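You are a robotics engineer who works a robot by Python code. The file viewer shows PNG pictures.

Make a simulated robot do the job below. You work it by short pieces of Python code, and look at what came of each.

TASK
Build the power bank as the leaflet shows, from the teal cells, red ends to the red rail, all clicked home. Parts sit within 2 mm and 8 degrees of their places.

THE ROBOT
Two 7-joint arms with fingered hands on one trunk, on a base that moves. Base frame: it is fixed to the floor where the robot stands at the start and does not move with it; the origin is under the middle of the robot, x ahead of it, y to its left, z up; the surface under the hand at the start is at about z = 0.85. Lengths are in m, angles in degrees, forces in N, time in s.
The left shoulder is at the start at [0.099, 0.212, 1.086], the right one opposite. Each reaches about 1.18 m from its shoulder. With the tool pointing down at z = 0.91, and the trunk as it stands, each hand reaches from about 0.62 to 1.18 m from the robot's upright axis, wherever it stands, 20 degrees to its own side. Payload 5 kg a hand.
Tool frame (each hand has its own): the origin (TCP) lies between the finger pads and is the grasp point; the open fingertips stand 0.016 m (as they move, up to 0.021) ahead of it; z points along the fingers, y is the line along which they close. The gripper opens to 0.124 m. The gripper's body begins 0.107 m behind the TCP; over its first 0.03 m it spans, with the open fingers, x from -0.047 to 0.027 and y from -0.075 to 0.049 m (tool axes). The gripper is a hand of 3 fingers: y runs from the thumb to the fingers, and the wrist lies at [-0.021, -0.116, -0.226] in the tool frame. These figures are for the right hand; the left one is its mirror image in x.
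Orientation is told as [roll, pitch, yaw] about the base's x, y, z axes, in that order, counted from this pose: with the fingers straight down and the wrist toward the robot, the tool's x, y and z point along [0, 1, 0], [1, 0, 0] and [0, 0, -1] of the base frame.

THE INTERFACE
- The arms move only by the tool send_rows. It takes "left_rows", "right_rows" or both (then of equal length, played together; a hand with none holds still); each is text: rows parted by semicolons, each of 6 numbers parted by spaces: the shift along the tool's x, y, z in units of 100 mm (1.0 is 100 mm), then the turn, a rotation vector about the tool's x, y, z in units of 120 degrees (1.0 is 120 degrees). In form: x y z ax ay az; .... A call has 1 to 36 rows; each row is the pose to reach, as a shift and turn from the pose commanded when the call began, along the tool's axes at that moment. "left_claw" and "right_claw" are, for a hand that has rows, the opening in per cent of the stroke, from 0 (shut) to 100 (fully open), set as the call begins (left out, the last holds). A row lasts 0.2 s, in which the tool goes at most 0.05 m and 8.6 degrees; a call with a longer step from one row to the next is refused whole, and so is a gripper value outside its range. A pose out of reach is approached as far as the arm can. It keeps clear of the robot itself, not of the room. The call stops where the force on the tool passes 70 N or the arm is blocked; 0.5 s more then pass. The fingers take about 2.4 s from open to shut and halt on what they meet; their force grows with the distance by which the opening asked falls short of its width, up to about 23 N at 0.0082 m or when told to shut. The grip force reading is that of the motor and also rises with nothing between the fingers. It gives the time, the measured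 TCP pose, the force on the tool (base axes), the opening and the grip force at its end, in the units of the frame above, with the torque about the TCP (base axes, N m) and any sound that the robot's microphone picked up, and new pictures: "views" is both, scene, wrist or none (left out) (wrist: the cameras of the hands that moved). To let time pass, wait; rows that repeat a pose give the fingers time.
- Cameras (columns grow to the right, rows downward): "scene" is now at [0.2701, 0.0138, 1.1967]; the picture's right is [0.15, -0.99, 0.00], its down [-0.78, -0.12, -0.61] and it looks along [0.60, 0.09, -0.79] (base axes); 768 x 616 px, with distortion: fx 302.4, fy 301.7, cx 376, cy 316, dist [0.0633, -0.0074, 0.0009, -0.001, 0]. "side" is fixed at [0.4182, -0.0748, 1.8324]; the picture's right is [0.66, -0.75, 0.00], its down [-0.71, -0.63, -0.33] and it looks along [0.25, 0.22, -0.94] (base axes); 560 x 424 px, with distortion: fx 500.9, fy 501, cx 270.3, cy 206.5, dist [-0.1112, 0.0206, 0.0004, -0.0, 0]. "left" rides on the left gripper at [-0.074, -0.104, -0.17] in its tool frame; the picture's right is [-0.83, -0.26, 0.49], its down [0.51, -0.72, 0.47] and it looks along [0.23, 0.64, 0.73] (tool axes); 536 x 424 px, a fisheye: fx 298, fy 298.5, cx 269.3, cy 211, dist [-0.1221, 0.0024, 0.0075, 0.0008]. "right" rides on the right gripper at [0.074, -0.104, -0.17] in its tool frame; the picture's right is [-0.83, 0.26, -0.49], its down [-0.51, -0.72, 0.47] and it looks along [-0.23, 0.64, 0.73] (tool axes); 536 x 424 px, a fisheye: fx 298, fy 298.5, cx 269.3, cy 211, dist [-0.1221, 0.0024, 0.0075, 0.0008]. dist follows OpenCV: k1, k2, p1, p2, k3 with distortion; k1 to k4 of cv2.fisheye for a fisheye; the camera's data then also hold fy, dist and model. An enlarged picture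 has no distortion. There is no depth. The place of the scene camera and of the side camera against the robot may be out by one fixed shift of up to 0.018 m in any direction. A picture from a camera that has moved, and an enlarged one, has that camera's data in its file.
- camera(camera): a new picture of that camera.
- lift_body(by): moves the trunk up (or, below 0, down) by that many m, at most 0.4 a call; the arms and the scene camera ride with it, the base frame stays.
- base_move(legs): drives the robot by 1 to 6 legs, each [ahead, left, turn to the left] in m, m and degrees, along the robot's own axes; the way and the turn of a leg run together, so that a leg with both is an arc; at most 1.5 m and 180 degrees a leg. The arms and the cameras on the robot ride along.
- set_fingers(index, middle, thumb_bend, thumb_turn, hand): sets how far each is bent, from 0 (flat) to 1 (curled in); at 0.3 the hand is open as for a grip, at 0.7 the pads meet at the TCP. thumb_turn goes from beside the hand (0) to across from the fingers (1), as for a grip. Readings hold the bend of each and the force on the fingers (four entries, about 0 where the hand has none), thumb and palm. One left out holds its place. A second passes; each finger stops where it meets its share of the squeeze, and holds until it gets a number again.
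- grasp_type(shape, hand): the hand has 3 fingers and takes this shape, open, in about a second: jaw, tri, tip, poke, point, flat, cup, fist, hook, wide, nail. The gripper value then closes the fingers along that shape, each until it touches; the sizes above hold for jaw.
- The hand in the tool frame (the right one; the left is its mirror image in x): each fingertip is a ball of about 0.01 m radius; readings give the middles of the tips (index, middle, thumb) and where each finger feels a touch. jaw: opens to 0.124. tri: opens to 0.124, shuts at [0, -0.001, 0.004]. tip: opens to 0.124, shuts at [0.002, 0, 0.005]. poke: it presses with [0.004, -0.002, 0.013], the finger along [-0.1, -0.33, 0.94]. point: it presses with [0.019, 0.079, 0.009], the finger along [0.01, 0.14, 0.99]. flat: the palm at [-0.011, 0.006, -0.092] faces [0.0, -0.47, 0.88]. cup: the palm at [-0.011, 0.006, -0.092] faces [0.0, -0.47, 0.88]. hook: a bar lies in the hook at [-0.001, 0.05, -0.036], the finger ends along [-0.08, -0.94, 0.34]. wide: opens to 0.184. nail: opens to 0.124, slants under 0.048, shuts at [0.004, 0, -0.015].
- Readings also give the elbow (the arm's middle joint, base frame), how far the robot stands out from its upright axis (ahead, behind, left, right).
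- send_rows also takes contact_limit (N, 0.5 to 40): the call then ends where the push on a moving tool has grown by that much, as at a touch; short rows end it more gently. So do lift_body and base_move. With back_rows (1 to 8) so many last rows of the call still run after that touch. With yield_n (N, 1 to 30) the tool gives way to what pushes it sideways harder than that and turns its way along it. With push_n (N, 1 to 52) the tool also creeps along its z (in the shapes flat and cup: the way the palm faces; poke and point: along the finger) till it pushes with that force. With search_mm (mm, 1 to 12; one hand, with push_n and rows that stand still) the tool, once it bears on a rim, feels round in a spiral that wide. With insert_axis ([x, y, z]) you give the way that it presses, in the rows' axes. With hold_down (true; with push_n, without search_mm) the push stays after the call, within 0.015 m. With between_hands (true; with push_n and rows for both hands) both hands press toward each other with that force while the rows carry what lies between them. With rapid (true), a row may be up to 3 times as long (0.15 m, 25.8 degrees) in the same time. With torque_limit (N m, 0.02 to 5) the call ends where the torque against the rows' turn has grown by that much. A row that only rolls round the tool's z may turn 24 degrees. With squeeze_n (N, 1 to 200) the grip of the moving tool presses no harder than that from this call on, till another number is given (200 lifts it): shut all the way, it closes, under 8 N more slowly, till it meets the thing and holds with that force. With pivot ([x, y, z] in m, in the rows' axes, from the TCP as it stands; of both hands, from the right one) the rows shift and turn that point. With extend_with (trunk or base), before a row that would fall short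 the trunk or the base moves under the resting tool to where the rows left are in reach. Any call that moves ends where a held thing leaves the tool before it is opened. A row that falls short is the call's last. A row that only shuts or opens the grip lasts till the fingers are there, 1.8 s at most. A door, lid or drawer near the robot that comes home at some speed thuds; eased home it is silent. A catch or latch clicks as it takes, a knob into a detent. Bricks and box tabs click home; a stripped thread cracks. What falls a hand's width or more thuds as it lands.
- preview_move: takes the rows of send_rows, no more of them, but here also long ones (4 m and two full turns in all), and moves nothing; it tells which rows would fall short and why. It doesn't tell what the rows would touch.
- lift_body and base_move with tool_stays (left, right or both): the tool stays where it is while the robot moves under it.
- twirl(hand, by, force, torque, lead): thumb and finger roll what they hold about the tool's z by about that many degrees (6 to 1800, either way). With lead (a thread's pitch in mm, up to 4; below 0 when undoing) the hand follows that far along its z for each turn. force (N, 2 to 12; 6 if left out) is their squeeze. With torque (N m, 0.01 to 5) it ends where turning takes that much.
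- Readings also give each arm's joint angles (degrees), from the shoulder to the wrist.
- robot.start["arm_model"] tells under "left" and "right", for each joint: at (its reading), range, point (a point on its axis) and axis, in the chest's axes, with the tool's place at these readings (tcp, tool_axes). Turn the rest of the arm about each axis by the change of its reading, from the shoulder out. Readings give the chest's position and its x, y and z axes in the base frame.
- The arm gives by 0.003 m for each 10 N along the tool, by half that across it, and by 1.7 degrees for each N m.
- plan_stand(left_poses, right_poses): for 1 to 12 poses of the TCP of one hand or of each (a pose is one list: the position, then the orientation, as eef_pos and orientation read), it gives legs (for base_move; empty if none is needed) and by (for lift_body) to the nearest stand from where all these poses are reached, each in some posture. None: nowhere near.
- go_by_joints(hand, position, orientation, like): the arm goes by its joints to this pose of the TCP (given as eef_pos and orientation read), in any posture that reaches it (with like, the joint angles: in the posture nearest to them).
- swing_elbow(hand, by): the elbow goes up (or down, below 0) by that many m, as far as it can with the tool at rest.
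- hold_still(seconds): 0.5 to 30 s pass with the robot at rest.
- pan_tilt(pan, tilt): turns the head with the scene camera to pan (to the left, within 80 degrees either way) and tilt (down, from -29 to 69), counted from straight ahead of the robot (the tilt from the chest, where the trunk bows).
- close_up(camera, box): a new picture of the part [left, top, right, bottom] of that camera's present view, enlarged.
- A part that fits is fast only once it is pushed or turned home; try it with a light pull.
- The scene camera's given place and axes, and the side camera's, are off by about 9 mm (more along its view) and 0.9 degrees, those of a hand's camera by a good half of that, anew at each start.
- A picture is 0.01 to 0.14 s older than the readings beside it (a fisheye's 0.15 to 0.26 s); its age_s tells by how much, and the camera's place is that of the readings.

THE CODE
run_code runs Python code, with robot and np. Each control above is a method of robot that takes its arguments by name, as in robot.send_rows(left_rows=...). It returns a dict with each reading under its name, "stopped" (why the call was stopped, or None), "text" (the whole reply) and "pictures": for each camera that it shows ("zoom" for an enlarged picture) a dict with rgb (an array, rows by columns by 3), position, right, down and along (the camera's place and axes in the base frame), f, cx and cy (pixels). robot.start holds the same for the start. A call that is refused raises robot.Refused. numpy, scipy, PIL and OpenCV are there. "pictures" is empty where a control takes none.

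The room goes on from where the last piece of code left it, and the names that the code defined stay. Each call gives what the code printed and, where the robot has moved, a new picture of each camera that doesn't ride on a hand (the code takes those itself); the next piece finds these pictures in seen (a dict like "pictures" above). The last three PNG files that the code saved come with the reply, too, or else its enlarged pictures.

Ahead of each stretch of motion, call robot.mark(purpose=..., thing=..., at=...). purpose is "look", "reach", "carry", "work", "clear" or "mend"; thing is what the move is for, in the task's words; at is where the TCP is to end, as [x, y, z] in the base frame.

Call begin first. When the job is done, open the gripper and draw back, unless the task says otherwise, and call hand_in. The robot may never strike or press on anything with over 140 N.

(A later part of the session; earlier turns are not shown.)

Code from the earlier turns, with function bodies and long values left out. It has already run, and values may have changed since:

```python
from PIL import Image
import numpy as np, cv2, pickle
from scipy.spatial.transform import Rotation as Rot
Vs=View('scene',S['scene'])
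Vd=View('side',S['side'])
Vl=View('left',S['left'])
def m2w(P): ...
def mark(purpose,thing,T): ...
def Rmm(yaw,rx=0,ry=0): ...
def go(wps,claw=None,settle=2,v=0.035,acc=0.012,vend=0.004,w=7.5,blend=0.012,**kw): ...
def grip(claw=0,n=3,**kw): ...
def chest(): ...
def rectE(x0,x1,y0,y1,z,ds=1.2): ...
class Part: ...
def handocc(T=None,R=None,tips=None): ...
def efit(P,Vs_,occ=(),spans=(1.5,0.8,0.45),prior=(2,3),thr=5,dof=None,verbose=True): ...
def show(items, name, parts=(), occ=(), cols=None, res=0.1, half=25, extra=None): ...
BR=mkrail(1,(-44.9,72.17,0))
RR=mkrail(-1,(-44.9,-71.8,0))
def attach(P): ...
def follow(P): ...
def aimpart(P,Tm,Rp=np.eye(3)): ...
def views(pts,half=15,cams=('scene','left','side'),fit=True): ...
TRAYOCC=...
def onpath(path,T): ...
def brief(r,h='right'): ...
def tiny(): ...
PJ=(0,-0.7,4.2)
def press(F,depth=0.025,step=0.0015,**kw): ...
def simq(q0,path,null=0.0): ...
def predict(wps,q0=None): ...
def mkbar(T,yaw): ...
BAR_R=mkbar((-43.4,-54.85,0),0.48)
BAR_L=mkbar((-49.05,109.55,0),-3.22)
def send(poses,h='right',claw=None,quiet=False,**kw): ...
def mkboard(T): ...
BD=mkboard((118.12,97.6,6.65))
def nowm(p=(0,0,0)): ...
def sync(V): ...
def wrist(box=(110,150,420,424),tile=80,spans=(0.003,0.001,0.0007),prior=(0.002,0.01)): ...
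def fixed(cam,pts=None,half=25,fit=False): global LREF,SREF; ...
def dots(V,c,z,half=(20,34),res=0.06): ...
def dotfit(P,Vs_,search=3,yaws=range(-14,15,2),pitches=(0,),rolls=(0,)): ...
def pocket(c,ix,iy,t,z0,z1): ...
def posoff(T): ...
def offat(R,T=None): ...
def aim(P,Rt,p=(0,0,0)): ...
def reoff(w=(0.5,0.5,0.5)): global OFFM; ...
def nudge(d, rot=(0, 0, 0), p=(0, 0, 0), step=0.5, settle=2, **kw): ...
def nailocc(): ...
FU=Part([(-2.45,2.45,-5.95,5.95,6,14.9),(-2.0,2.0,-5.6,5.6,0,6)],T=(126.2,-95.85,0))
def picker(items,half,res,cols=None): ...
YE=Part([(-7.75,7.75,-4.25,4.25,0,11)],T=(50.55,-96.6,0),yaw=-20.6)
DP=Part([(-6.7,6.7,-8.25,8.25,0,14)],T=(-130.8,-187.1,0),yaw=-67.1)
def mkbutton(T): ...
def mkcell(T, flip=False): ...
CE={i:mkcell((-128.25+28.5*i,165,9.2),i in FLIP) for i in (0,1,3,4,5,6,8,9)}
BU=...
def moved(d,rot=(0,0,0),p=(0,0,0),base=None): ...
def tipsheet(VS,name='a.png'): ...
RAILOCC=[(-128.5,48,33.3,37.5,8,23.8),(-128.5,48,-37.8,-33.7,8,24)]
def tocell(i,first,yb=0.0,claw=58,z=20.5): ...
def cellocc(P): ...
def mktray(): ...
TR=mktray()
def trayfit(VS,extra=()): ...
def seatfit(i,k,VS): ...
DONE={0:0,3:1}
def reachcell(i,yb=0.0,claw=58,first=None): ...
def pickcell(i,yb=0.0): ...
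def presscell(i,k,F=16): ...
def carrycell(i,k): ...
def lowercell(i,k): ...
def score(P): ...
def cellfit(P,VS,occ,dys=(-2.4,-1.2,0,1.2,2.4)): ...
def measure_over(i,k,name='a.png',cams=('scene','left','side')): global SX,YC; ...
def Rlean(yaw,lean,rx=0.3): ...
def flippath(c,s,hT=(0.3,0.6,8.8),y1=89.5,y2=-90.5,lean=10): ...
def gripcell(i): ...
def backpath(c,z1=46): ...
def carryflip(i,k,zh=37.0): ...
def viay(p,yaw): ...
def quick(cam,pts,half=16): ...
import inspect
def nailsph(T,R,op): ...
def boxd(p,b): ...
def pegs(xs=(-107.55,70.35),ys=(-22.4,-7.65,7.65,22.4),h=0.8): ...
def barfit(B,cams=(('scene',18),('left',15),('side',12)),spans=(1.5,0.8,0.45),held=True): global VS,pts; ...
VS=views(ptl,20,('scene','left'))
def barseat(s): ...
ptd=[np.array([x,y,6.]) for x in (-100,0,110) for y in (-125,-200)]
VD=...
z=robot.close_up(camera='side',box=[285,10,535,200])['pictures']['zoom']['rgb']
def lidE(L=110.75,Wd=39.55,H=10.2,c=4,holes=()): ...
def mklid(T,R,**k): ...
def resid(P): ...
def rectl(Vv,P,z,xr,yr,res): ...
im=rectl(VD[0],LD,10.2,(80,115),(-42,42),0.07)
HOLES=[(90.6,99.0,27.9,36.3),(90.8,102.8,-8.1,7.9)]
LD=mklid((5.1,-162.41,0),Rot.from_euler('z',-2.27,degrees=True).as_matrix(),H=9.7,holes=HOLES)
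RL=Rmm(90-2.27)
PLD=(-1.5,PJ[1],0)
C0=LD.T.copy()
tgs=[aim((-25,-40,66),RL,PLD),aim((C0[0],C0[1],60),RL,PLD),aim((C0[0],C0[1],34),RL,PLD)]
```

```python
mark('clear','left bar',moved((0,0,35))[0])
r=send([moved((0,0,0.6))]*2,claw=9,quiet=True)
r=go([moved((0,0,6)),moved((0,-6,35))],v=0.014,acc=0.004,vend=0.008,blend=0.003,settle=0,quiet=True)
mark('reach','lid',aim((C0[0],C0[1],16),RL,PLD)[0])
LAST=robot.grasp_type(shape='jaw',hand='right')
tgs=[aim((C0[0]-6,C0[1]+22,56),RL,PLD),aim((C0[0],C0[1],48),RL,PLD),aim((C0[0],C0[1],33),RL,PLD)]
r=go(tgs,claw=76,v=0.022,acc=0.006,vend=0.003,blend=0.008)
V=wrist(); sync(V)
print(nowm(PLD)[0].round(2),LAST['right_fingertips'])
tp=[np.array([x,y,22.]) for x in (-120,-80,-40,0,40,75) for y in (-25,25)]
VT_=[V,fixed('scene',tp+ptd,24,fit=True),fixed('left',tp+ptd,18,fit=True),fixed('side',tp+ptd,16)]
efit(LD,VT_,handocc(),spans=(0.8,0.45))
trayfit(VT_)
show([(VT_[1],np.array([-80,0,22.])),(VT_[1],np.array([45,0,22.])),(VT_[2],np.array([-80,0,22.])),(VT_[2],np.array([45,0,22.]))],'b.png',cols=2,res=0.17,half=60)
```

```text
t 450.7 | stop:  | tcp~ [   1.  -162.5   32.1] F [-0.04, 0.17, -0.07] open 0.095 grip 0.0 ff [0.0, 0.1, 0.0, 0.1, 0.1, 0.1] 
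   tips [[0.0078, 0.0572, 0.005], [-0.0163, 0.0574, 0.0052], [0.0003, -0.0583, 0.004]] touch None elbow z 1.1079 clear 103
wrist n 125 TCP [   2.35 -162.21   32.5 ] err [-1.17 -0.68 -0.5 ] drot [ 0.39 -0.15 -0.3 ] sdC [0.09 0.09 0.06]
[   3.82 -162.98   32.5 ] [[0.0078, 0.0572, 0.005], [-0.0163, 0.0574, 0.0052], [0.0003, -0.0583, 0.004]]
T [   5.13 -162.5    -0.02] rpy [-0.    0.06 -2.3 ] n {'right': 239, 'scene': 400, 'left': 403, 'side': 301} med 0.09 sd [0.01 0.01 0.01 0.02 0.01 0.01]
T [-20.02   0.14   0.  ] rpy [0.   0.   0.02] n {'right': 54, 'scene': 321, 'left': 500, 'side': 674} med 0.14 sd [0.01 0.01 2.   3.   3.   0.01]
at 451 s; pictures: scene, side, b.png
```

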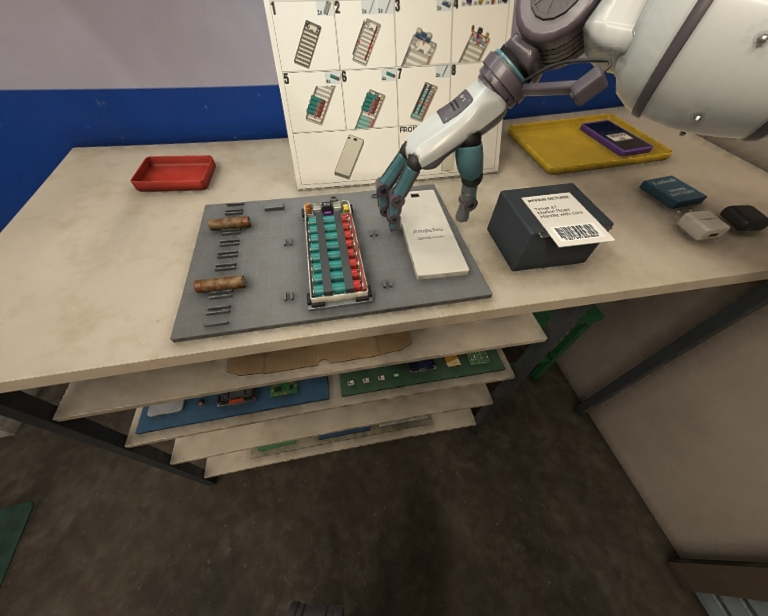

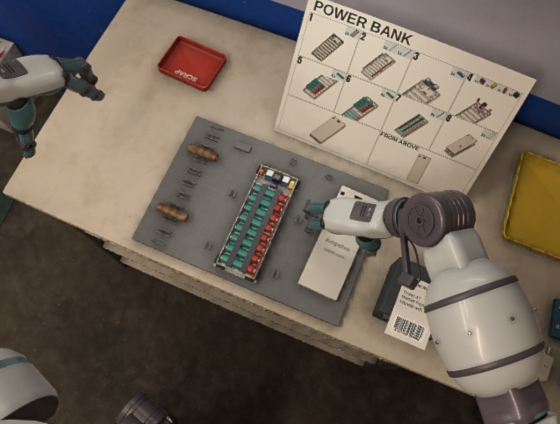

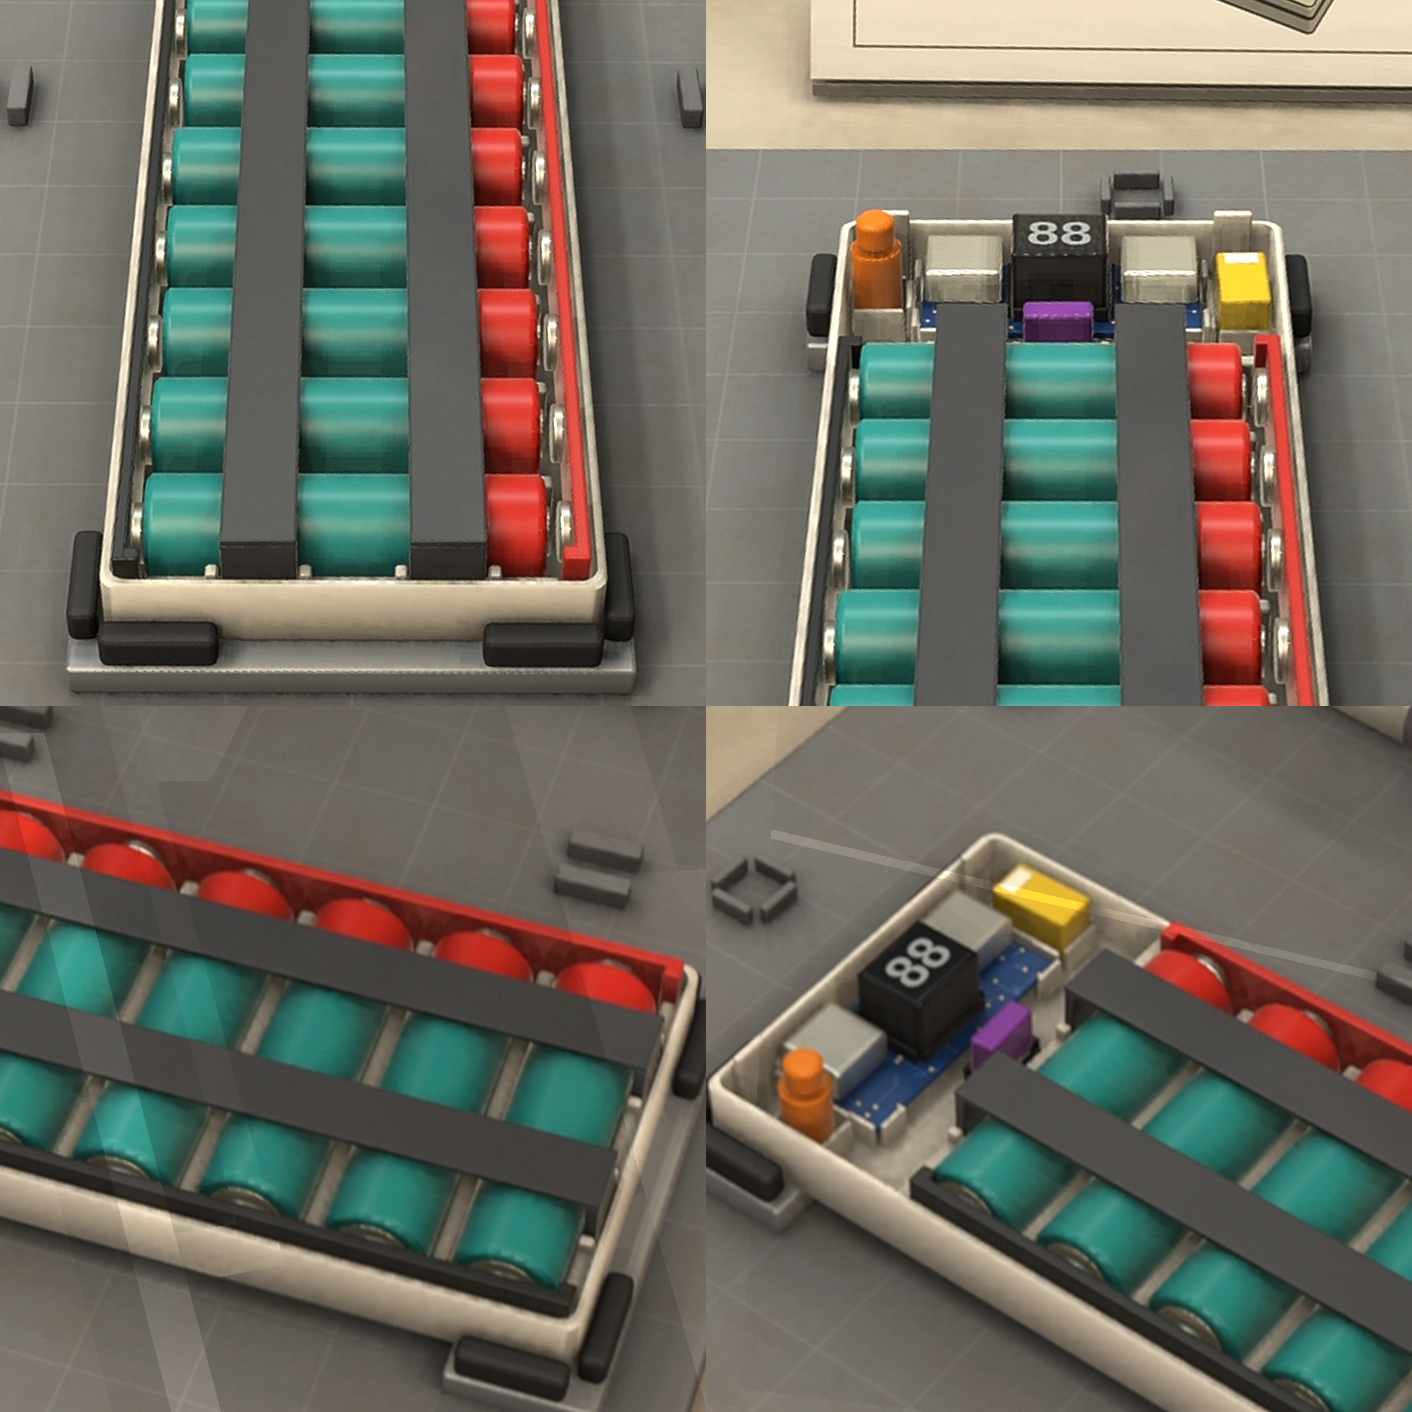

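```python
import copy
bo=[(-129,51,-21,-8.5,26.5,28),(-129,51,9.2,21.5,26.5,28)]
cells=[s for i in DONE for s in cellocc(CE[i])]
for n,P,oc_ in (('BR',BR,bo+cells),('RR',RR,bo+cells),('BD',BD,bo+cells),('FU',FU,bo+cells),('YE',YE,bo+cells),('DP',DP,bo+cells),('BU',BU,bo+cells),('BAR_L',BAR_L,[]),('BAR_R',BAR_R,[])):
    Q=copy.copy(P); Q.T=P.T.copy(); Q.R=P.R.copy(); print(n,'was',P.pose()); efit(Q,VT_[1:],oc_+TRAYOCC,spans=(0.8,0.5,0.35),prior=(1,1.5)); print('   in tray',(TR.R.T@(Q.T-TR.T)).round(2))
for i,k in DONE.items():
    Q=copy.copy(CE[i]); Q.T=CE[i].T.copy(); Q.R=CE[i].R.copy()
    efit(Q,VT_[1:],bo+TRAYOCC+list(RAILOCC)+[s for j in DONE if j!=i for s in cellocc(CE[j])],spans=(1.0,0.6,0.4),prior=(1,1.5),verbose=False); print('cell',i,'slot',k,(TR.R.T@(Q.T-TR.T)-[-96.45+22.2*k,0,0]).round(2),Q.pose())
zs=[robot.close_up(camera='scene',box=b)['pictures']['zoom']['rgb'] for b in ([392,10,456,72],[448,10,512,72],[395,68,459,130],[335,10,399,72])]
Image.fromarray(np.vstack([np.hstack(zs[:2]),np.hstack(zs[2:])])).save('c.png')
```

```text
BR was T [-40.89  35.98   7.76] rpy [-0.01 -0.01 -0.06]
T [-40.67  35.64   7.86] rpy [-0.11 -0.05 -0.  ] n {'scene': 95, 'left': 96, 'side': 92} med 0.07 sd [0.03 0.01 0.03 0.15 0.02 0.01]
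   in tray [-20.64  35.5    7.86]
RR was T [-40.35 -35.32   7.88] rpy [-0.75  0.   -0.07]
T [-40.07 -35.74   7.9 ] rpy [-1.2  -0.01 -0.06] n {'scene': 89, 'left': 128, 'side': 98} med 0.08 sd [0.03 0.02 0.03 0.48 0.02 0.01]
   in tray [-20.07 -35.87   7.9 ]
BD was T [76.37  0.02 11.18] rpy [ 0.11  0.14 -0.22]
T [76.16 -0.2  10.91] rpy [0.45 1.99 0.27] n {'scene': 187, 'left': 185, 'side': 262} med 0.13 sd [0.02 0.02 0.03 0.1  0.17 0.08]
   in tray [96.18 -0.37 10.91]
FU was T [57.55  0.69  7.62] rpy [0. 0. 0.]
T [56.86  0.42  7.93] rpy [0.47 1.72 1.16] n {'scene': 26, 'left': 35, 'side': 55} med 0.07 sd [0.04 0.03 0.05 0.26 0.26 0.42]
   in tray [76.87  0.25  7.93]
YE was T [ 74.62 -32.5    7.75] rpy [0.   0.   1.57]
T [ 74.05 -32.74   7.74] rpy [-0.94 -0.63  1.31] n {'scene': 44, 'left': 47, 'side': 44} med 0.08 sd [0.04 0.02 0.05 0.44 0.32 0.23]
   in tray [ 94.06 -32.91   7.74]
DP was T [75.74 -0.07 12.4 ] rpy [-0.77 -0.59 -0.2 ]
T [75.69  0.09 12.37] rpy [-0.15 -0.38  0.14] n {'scene': 65, 'left': 63, 'side': 82} med 0.07 sd [0.03 0.02 0.04 0.21 0.19 0.19]
   in tray [95.71 -0.08 12.37]
BU was T [74.27 32.26  7.75] rpy [-1.38 -0.62 -0.  ]
T [73.71 32.48  7.79] rpy [-0.48  0.56 -0.17] n {'scene': 43, 'left': 40, 'side': 42} med 0.09 sd [0.04 0.02 0.05 0.29 0.42 1.51]
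   in tray [93.74 32.31  7.79]
BAR_L was T [-38.9   15.58  17.48] rpy [-0.06 -0.01  0.06]
T [-38.63  14.9   17.59] rpy [ 0.24 -0.09  0.14] n {'scene': 103, 'left': 151, 'side': 133} med 0.08 sd [0.02 0.02 0.03 0.21 0.02 0.01]
   in tray [-18.61  14.77  17.59]
BAR_R was T [-38.89 -14.45  17.43] rpy [-0.13  0.02 -0.15]
T [-38.69 -15.11  17.57] rpy [ 0.15 -0.06 -0.1 ] n {'scene': 104, 'left': 158, 'side': 131} med 0.09 sd [0.02 0.02 0.03 0.24 0.02 0.01]
   in tray [-18.68 -15.24  17.57]
cell 0 slot 0 [-0.16  0.86 17.47] T [-116.63    0.97   17.47] rpy [-0.22 -0.27 -0.11]
cell 3 slot 1 [-0.1   0.91 17.45] T [-94.37   1.02  17.45] rpy [-0.13 -0.09 -0.03]
cell 4 slot 2 [-0.08  0.62 17.43] T [-72.15   0.74  17.43] rpy [-0.25 -0.22 -0.17]
cell 8 slot 3 [-0.2   1.   17.33] T [-50.07   1.13  17.33] rpy [0.36 0.15 0.37]
cell 9 slot 4 [ 0.38  1.19 16.93] T [-27.29   1.32  16.93] rpy [ 0.11 -0.26  0.17]
cell 1 slot 5 [ 0.03  0.29 17.27] T [-5.43  0.44 17.27] rpy [ 0.08 -0.23  0.2 ]
cell 5 slot 6 [ 0.05  0.86 17.2 ] T [16.79  1.01 17.2 ] rpy [ 0.02 -0.19  0.01]
cell 6 slot 7 [ 0.07  1.08 17.22] T [39.    1.24 17.22] rpy [-0.24 -0.45 -0.21]
at 451 s; pictures: c.png
```

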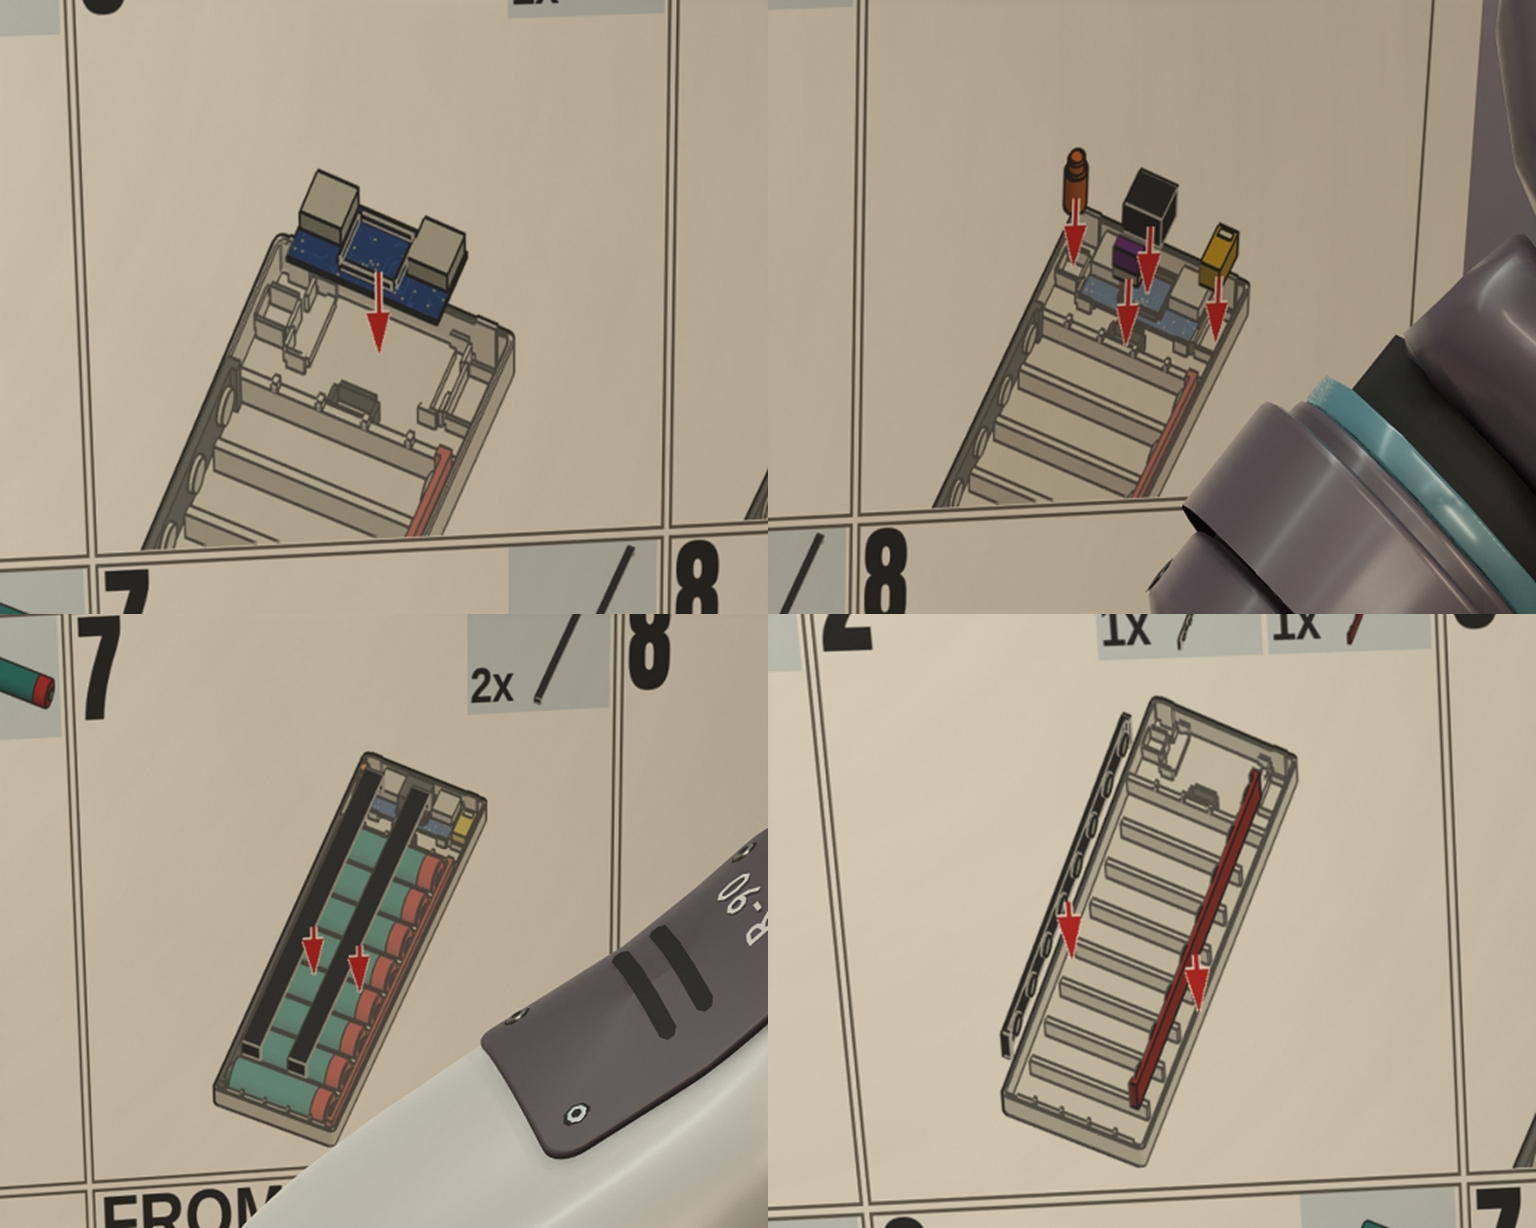

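```python
r=go([moved((1.2,0.4,-12)),moved((1.2,0.4,-19))],claw=70,v=0.004,acc=0.002,vend=0.001,blend=0.002,settle=1,contact_limit=2.2)
V=wrist(); sync(V)
print(nowm(PLD)[0].round(2),LAST['right_fingertips'])
Vs2=fixed('scene',[np.array([5,-110,10.]),np.array([5,-160,10.]),np.array([5,-215,10.])],22,fit=True)
show([(Vs2,np.array([0,-115,8.])),(Vs2,np.array([3,-208,8.])),(V,np.array([3,-115,8.])),(V,np.array([3,-208,8.]))],'b.png',cols=2,res=0.12,half=28)
```

```text
t 452.8 | stop: stopped in row 8 (right hand): the force on the tool changed by as much as was asked; the commanded pose now lies on the row's line, as far along as t | tcp~ [   3.2 -162.5   16.7] F [-0.7, -0.1, 0.6] open 0.0872 grip 0.0 ff [0.0, 0.6, 0.0, 0.0, 0.0, 0.0] 
   tips [[0.0086, 0.0536, 0.0053], [-0.0165, 0.0529, 0.0047], [-0.0001, -0.0549, 0.0035]] touch [None, [-0.0099, 0.0533, 0.0155], None] elbow z 1.1043 clear 90
wrist n 105 TCP [   3.41 -161.78   15.93] err [-1.32 -0.65 -0.77] drot [ 0.5  -0.18 -0.27] sdC [0.08 0.12 0.09]
[   4.88 -162.54   15.93] [[0.0086, 0.0536, 0.0053], [-0.0165, 0.0529, 0.0047], [-0.0001, -0.0549, 0.0035]]
at 453 s; pictures: scene, side, b.png
```

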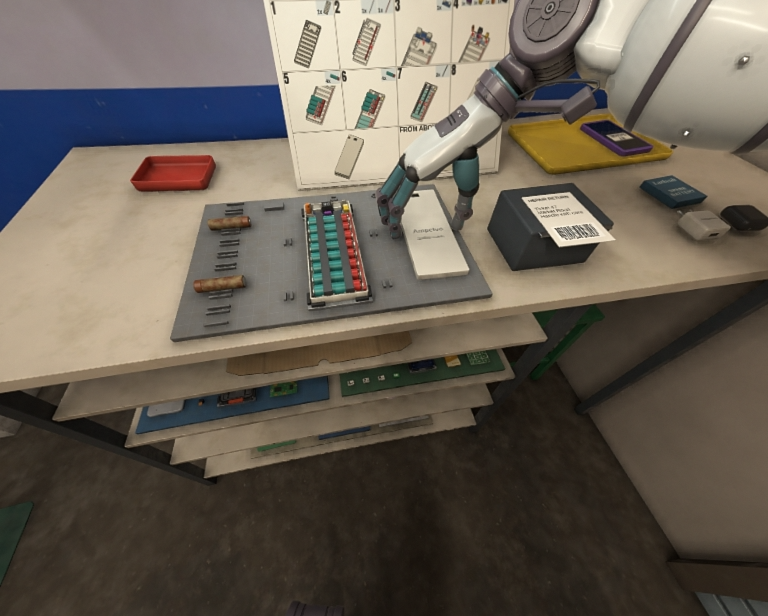

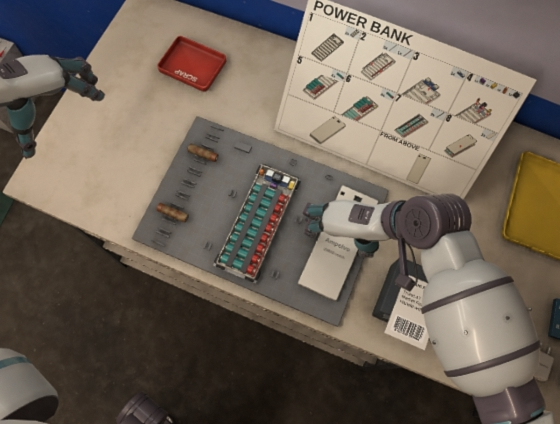

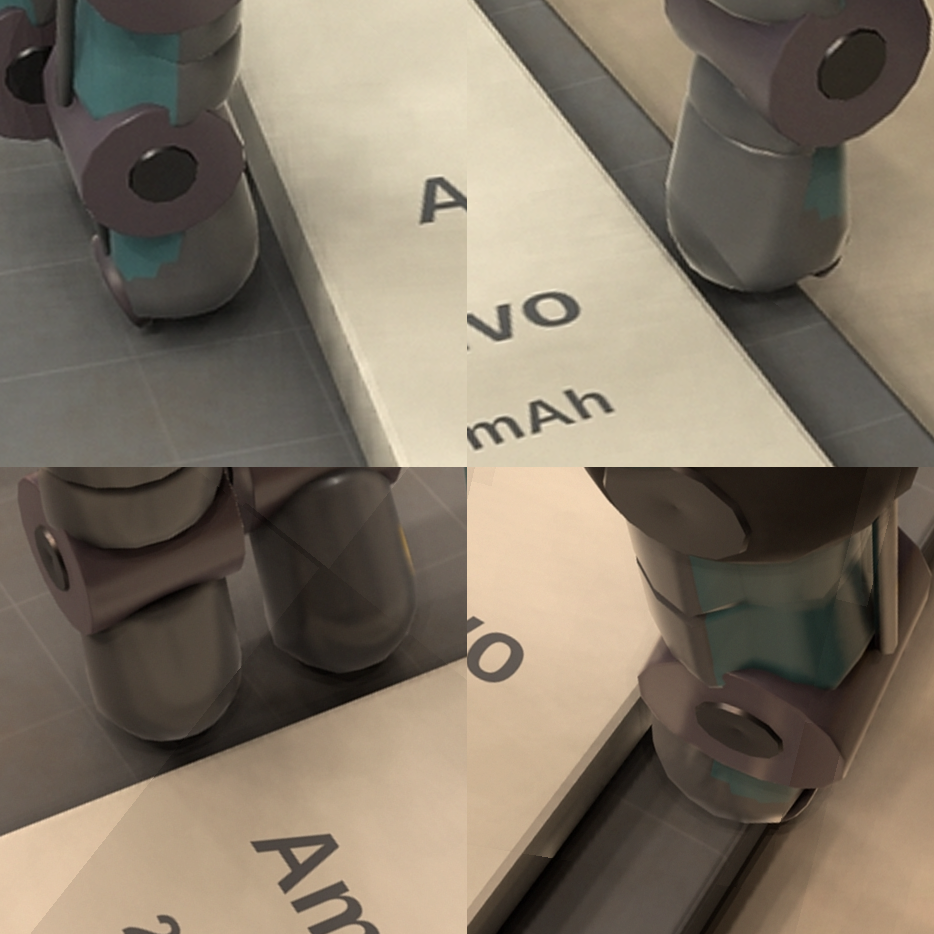

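```python
r=grip(0,4,squeeze_n=7)
def lidfit(held=True,spans=(1.5,0.8,0.45),tray=False,name='b.png',res=0.12,half=30):
    global VS
    V=wrist(); sync(V)
    if held: follow(LD)
    ps=[LD.pt(np.array([[x,y,3.]]))[0] for x in (-105,-50,50,100) for y in (-33,33)]
    if tray: ps+= [TR.pt(np.array([[x,y,16.]]))[0] for x in (-108,100) for y in (-35,35)]
    VS=[V,fixed('scene',ps,20,fit=True),fixed('left',ps,15,fit=True),fixed('side',ps,12)]
    efit(LD,VS,handocc(),spans=spans)
    print('in tray',(TR.R.T@(LD.T-TR.T)).round(2),Rot.from_matrix(TR.R.T@LD.R).as_euler('xyz',degrees=True).round(2))
    c=lambda x,y:LD.pt(np.array([[x,y,2.]]))[0]
    show([(VS[1],c(-108,25)),(VS[1],c(-108,-25)),(VS[0],c(-100,-25)),(VS[2],c(-100,35)),(VS[2],c(98,32)),(VS[1],c(98,25))],name,[LD],handocc(),cols=3,res=res,half=half)
lidfit(False); attach(LD); print(LD.hT.round(2),LD.hR.round(3))
```

```text
t 454.1 | stop:  | tcp~ [   3.3 -162.4   16.9] F [0.05, -0.08, 0.67] open 0.0752 grip 7.0 ff [3.0, 3.3, 0.0, 0.0, 5.6, 0.0] 
   tips [[0.0086, 0.0463, 0.0046], [-0.016, 0.0474, 0.0048], [0.0004, -0.0496, 0.0042]] touch [[0.0093, 0.0386, 0.0054], [-0.0144, 0.0409, 0.0094], [0.0005, -0.0416, 0.0058]] elbow z 1.1034 clear 90
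wrist n 101 TCP [   3.35 -161.72   16.14] err [-1.37 -0.6   0.21] drot [ 0.41 -0.17 -0.29] sdC [0.08 0.12 0.09]
T [   5.17 -162.02   -0.06] rpy [ 0.1   0.06 -2.33] n {'right': 221, 'scene': 329, 'left': 389, 'side': 292} med 0.10 sd [0.01 0.01 0.01 0.02 0.01 0.01]
in tray [  25.13 -162.17   -0.06] [ 0.1   0.06 -2.35]
[-1.79 -0.33 16.21] [[-1.     0.004 -0.004]
 [ 0.004  1.     0.006]
 [ 0.004  0.006 -1.   ]]
at 454 s; pictures: scene, side, b.png
```

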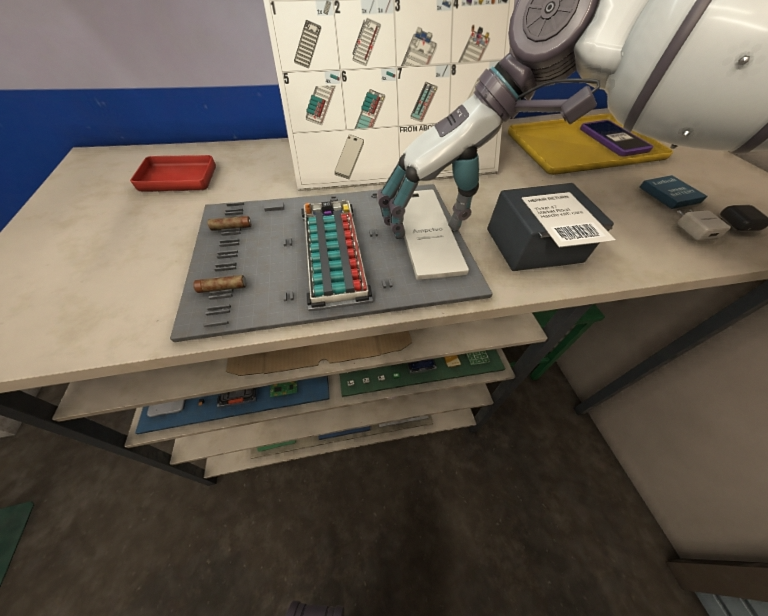

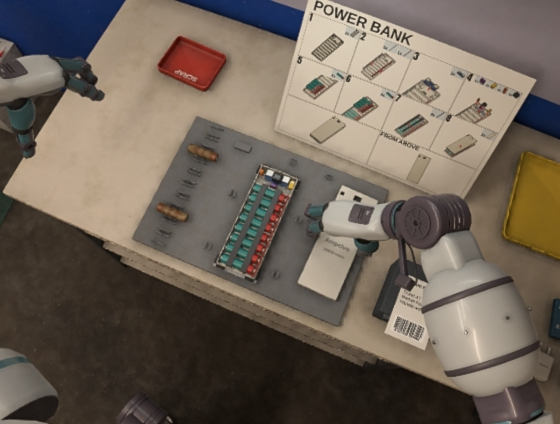

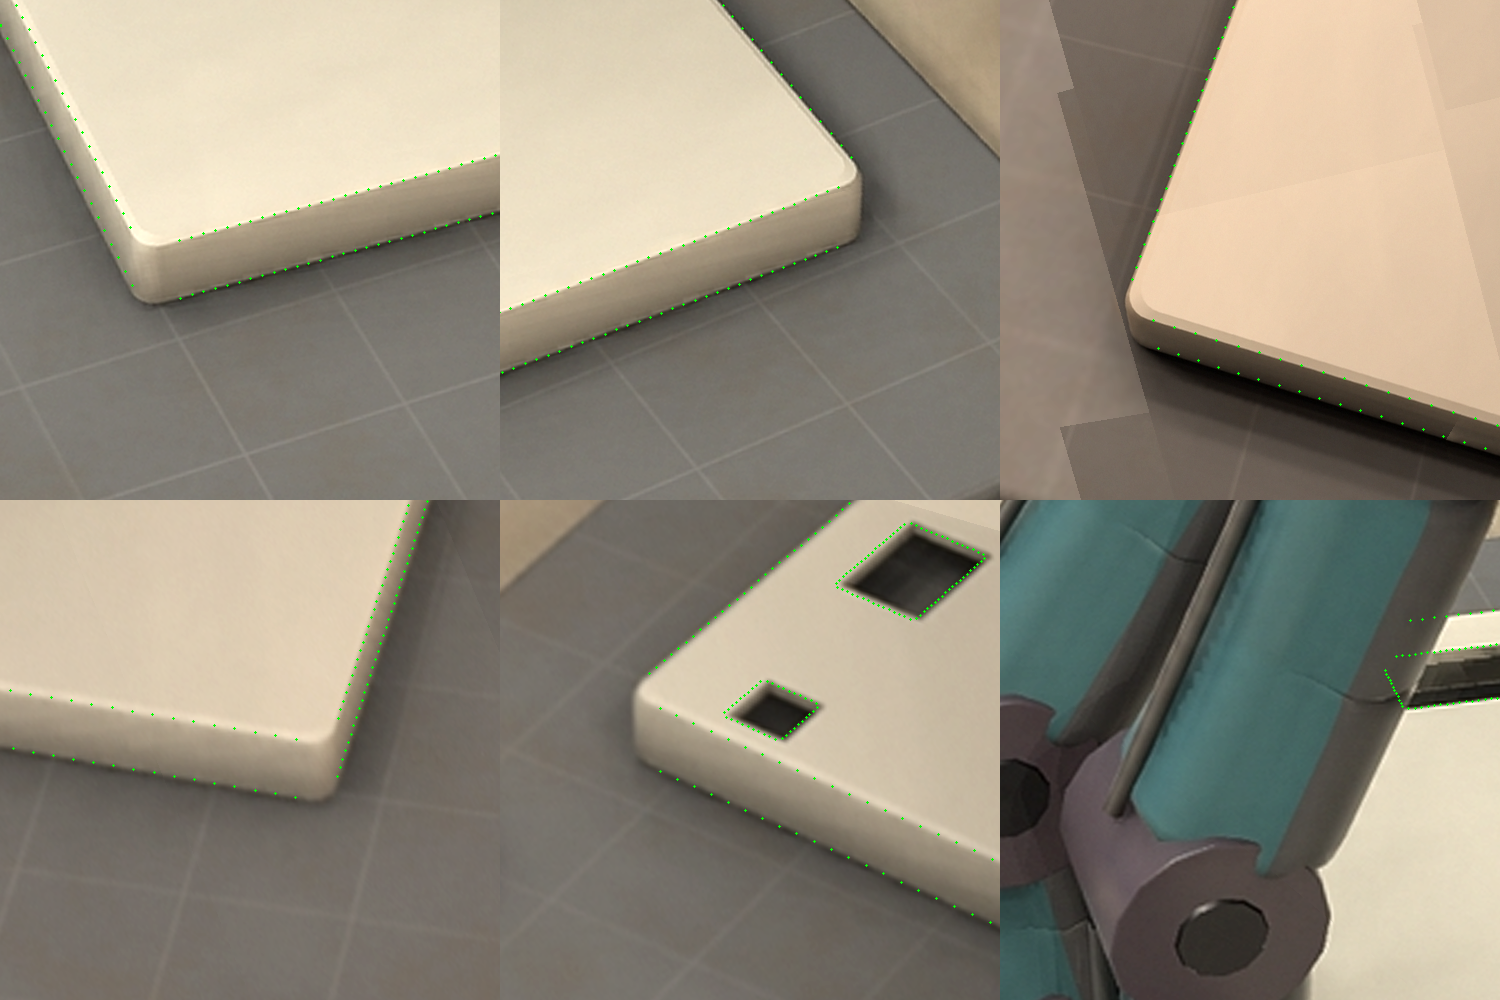

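```python
LD.E=lidE(H=9.7)
efit(LD,VS,handocc(),spans=(0.8,0.45)); attach(LD)
reoff((0.3,0.5,0.3))
Rp=TR.R.copy(); S=TR.T+[0,0,20]
mark('carry','lid',aimpart(LD,S,Rp)[0])
r=go([moved((0,0,14))],v=0.005,acc=0.002,vend=0.005,settle=0)
ok=LAST['right_opening']>0.072 and LAST['right_finger forces'][4]>3 and not LAST['stopped']
print(ok)
if ok:
    wps=[moved((0,0,20)),aimpart(LD,[-2,-140,41],Rot.from_euler('z',-1.7,degrees=True).as_matrix()),aimpart(LD,[S[0],S[1],41],Rp),aimpart(LD,[S[0],S[1],34],Rp)]
    r=go(wps,v=0.014,acc=0.004,vend=0.002,blend=0.005)
lidfit(spans=(2.5,1.5,0.8,0.45),tray=True)
print(LAST['right_fingertips'],LAST['right_finger forces'])
```

```text
T [   5.18 -162.04   -0.07] rpy [ 0.08  0.07 -2.35] n {'right': 222, 'scene': 276, 'left': 316, 'side': 197} med 0.09 sd [0.01 0.01 0.01 0.02 0.01 0.01]
t 455.3 | stop:  | tcp~ [   2.6 -161.6   29.4] F [-0.5, -0.4, -1.0] open 0.0752 grip 6.8 ff [3.2, 2.5, 0.1, 0.0, 5.7, 0.1] 
   tips [[0.0086, 0.0463, 0.0046], [-0.016, 0.0474, 0.0048], [0.0004, -0.0496, 0.0042]] touch [[0.0082, 0.039, 0.0061], [-0.0166, 0.0393, 0.0064], [-0.0003, -0.0414, 0.0061]] elbow z 1.1093 clear 102
True
t 459.6 | stop:  | tcp~ [-22.7   2.2  52.4] F [-0.01, 0.08, -0.71] open 0.0752 grip 6.9 ff [3.2, 2.5, 0.0, 0.0, 5.6, 0.1] 
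   tips [[0.0096, 0.046, 0.0049], [-0.016, 0.0474, 0.0048], [0.0004, -0.0496, 0.0042]] touch [[0.0089, 0.0388, 0.0053], [-0.0162, 0.0382, 0.0056], [-0.0007, -0.0405, 0.0057]] elbow z 1.1334 clear 126
wrist n 303 TCP [-22.58   1.42  50.82] err [-0.7   1.01  0.6 ] drot [ 0.63 -0.4  -0.37] sdC [0.04 0.04 0.04]
T [-20.73   1.19  34.5 ] rpy [ 0.58  0.37 -0.35] n {'right': 220, 'scene': 271, 'left': 303, 'side': 286} med 0.07 sd [0.01 0.01 0.01 0.02 0.01 0.01]
in tray [-0.71  1.05 34.5 ] [ 0.58  0.37 -0.37]
[[0.0096, 0.046, 0.0049], [-0.016, 0.0474, 0.0048], [0.0004, -0.0496, 0.0042]] [3.2, 2.5, 0.0, 0.0, 5.6, 0.1]
at 460 s; pictures: scene, side, b.png
```

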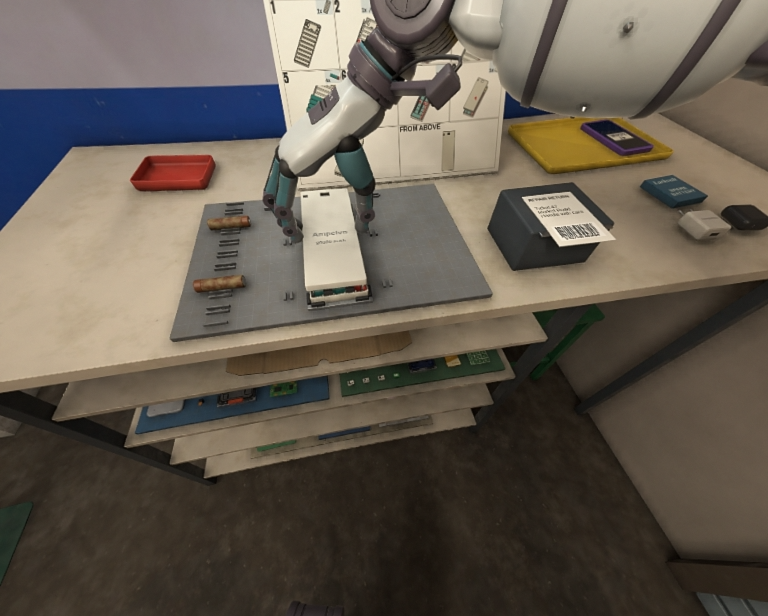

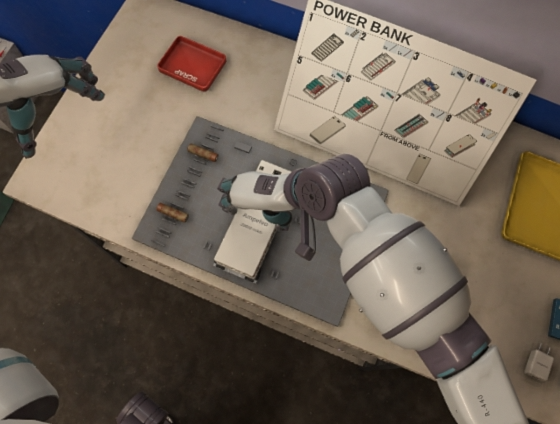

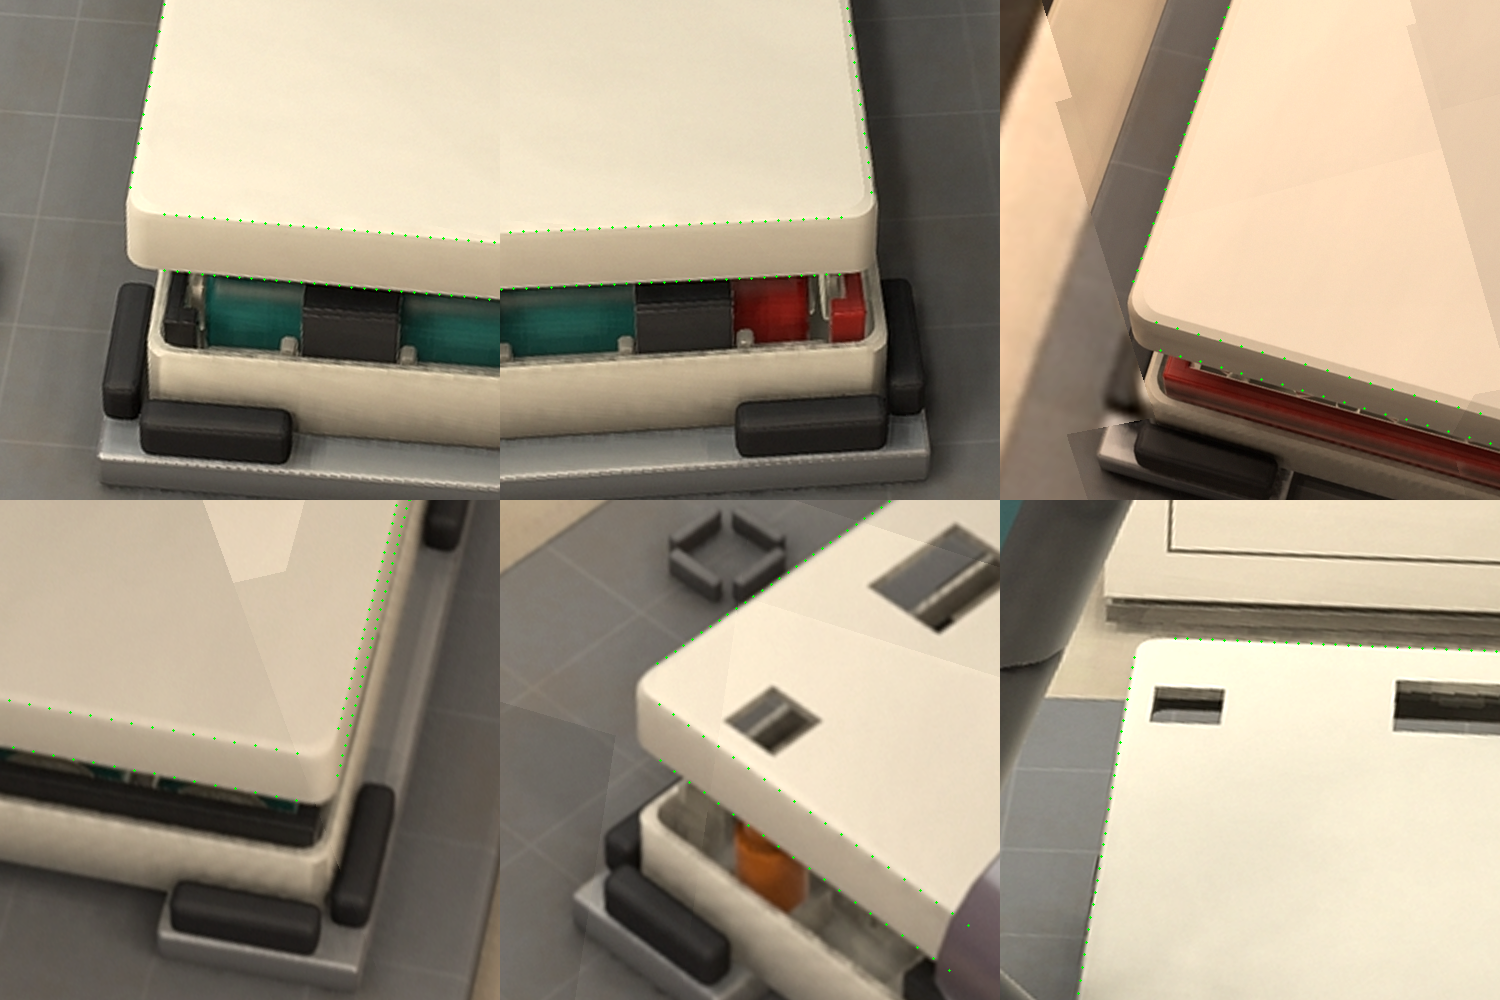

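```python
def lidcorr(gt=0.8,gr=1.0):
    attach(LD); d=TR.T-LD.T; rv=np.degrees(Rot.from_matrix(TR.R@LD.R.T).as_rotvec()); return d*gt,rv*gr
def trayfit2():
    lo=LD.T+[-111,-40.5,0]; hi=LD.T+[111,40.5,10.6]
    occ=handocc()+[(lo[0],hi[0],lo[1],hi[1],lo[2],hi[2]),(-128.5,88,-37.3,37.8,8,24)]
    efit(TR,VS,occ,spans=(0.8,0.5,0.35),dof=(1,1,0,0,0,1))
    print('lid in tray',(TR.R.T@(LD.T-TR.T)).round(2),Rot.from_matrix(TR.R.T@LD.R).as_euler('xyz',degrees=True).round(2))
trayfit2()
d,rv=lidcorr(0.7); print(d,rv)
r=go([moved((d[0],d[1],-5.2),rv,LD.hT)],v=0.002,acc=0.002,vend=0.001,w=0.5,settle=2,contact_limit=2)
lidfit(tray=True); trayfit2()
```

```text
T [-19.59   0.02   0.  ] rpy [ 0.    0.   -0.01] n {'right': 61, 'scene': 121, 'left': 121, 'side': 108} med 0.09 sd [0.01 0.02 2.   3.   3.   0.01]
lid in tray [-1.14  1.17 34.5 ] [ 0.58  0.37 -0.34]
[  0.7975  -0.8164 -24.1505] [-0.5845 -0.369   0.3454]
t 461.0 | stop:  | tcp~ [-22.5   0.5  45.1] F [0.07, -0.55, -0.21] open 0.0753 grip 6.3 ff [3.2, 3.0, 0.0, 0.1, 6.1, 0.0] 
   tips [[0.0096, 0.046, 0.0049], [-0.0169, 0.0458, 0.0052], [0.0005, -0.0501, 0.0045]] touch [[0.0086, 0.0387, 0.0059], [-0.0162, 0.0388, 0.0056], [0.0012, -0.0409, 0.0054]] elbow z 1.1317 clear 122
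wrist n 296 TCP [-21.69   0.56  45.7 ] err [-0.5   0.81  0.7 ] drot [ 0.73  0.05 -0.22] sdC [0.04 0.05 0.04]
T [-19.95  -0.05  29.28] rpy [ 0.18 -0.53 -0.31] n {'right': 222, 'scene': 265, 'left': 302, 'side': 281} med 0.07 sd [0.01 0.01 0.01 0.02 0.01 0.01]
in tray [-0.36 -0.08 29.28] [ 0.18 -0.53 -0.3 ]
T [-19.61   0.02   0.  ] rpy [ 0.    0.   -0.01] n {'right': 60, 'scene': 118, 'left': 120, 'side': 68} med 0.08 sd [0.01 0.02 2.   3.   3.   0.01]
lid in tray [-0.34 -0.07 29.28] [ 0.18 -0.53 -0.29]
at 461 s; pictures: scene, side, b.png
```

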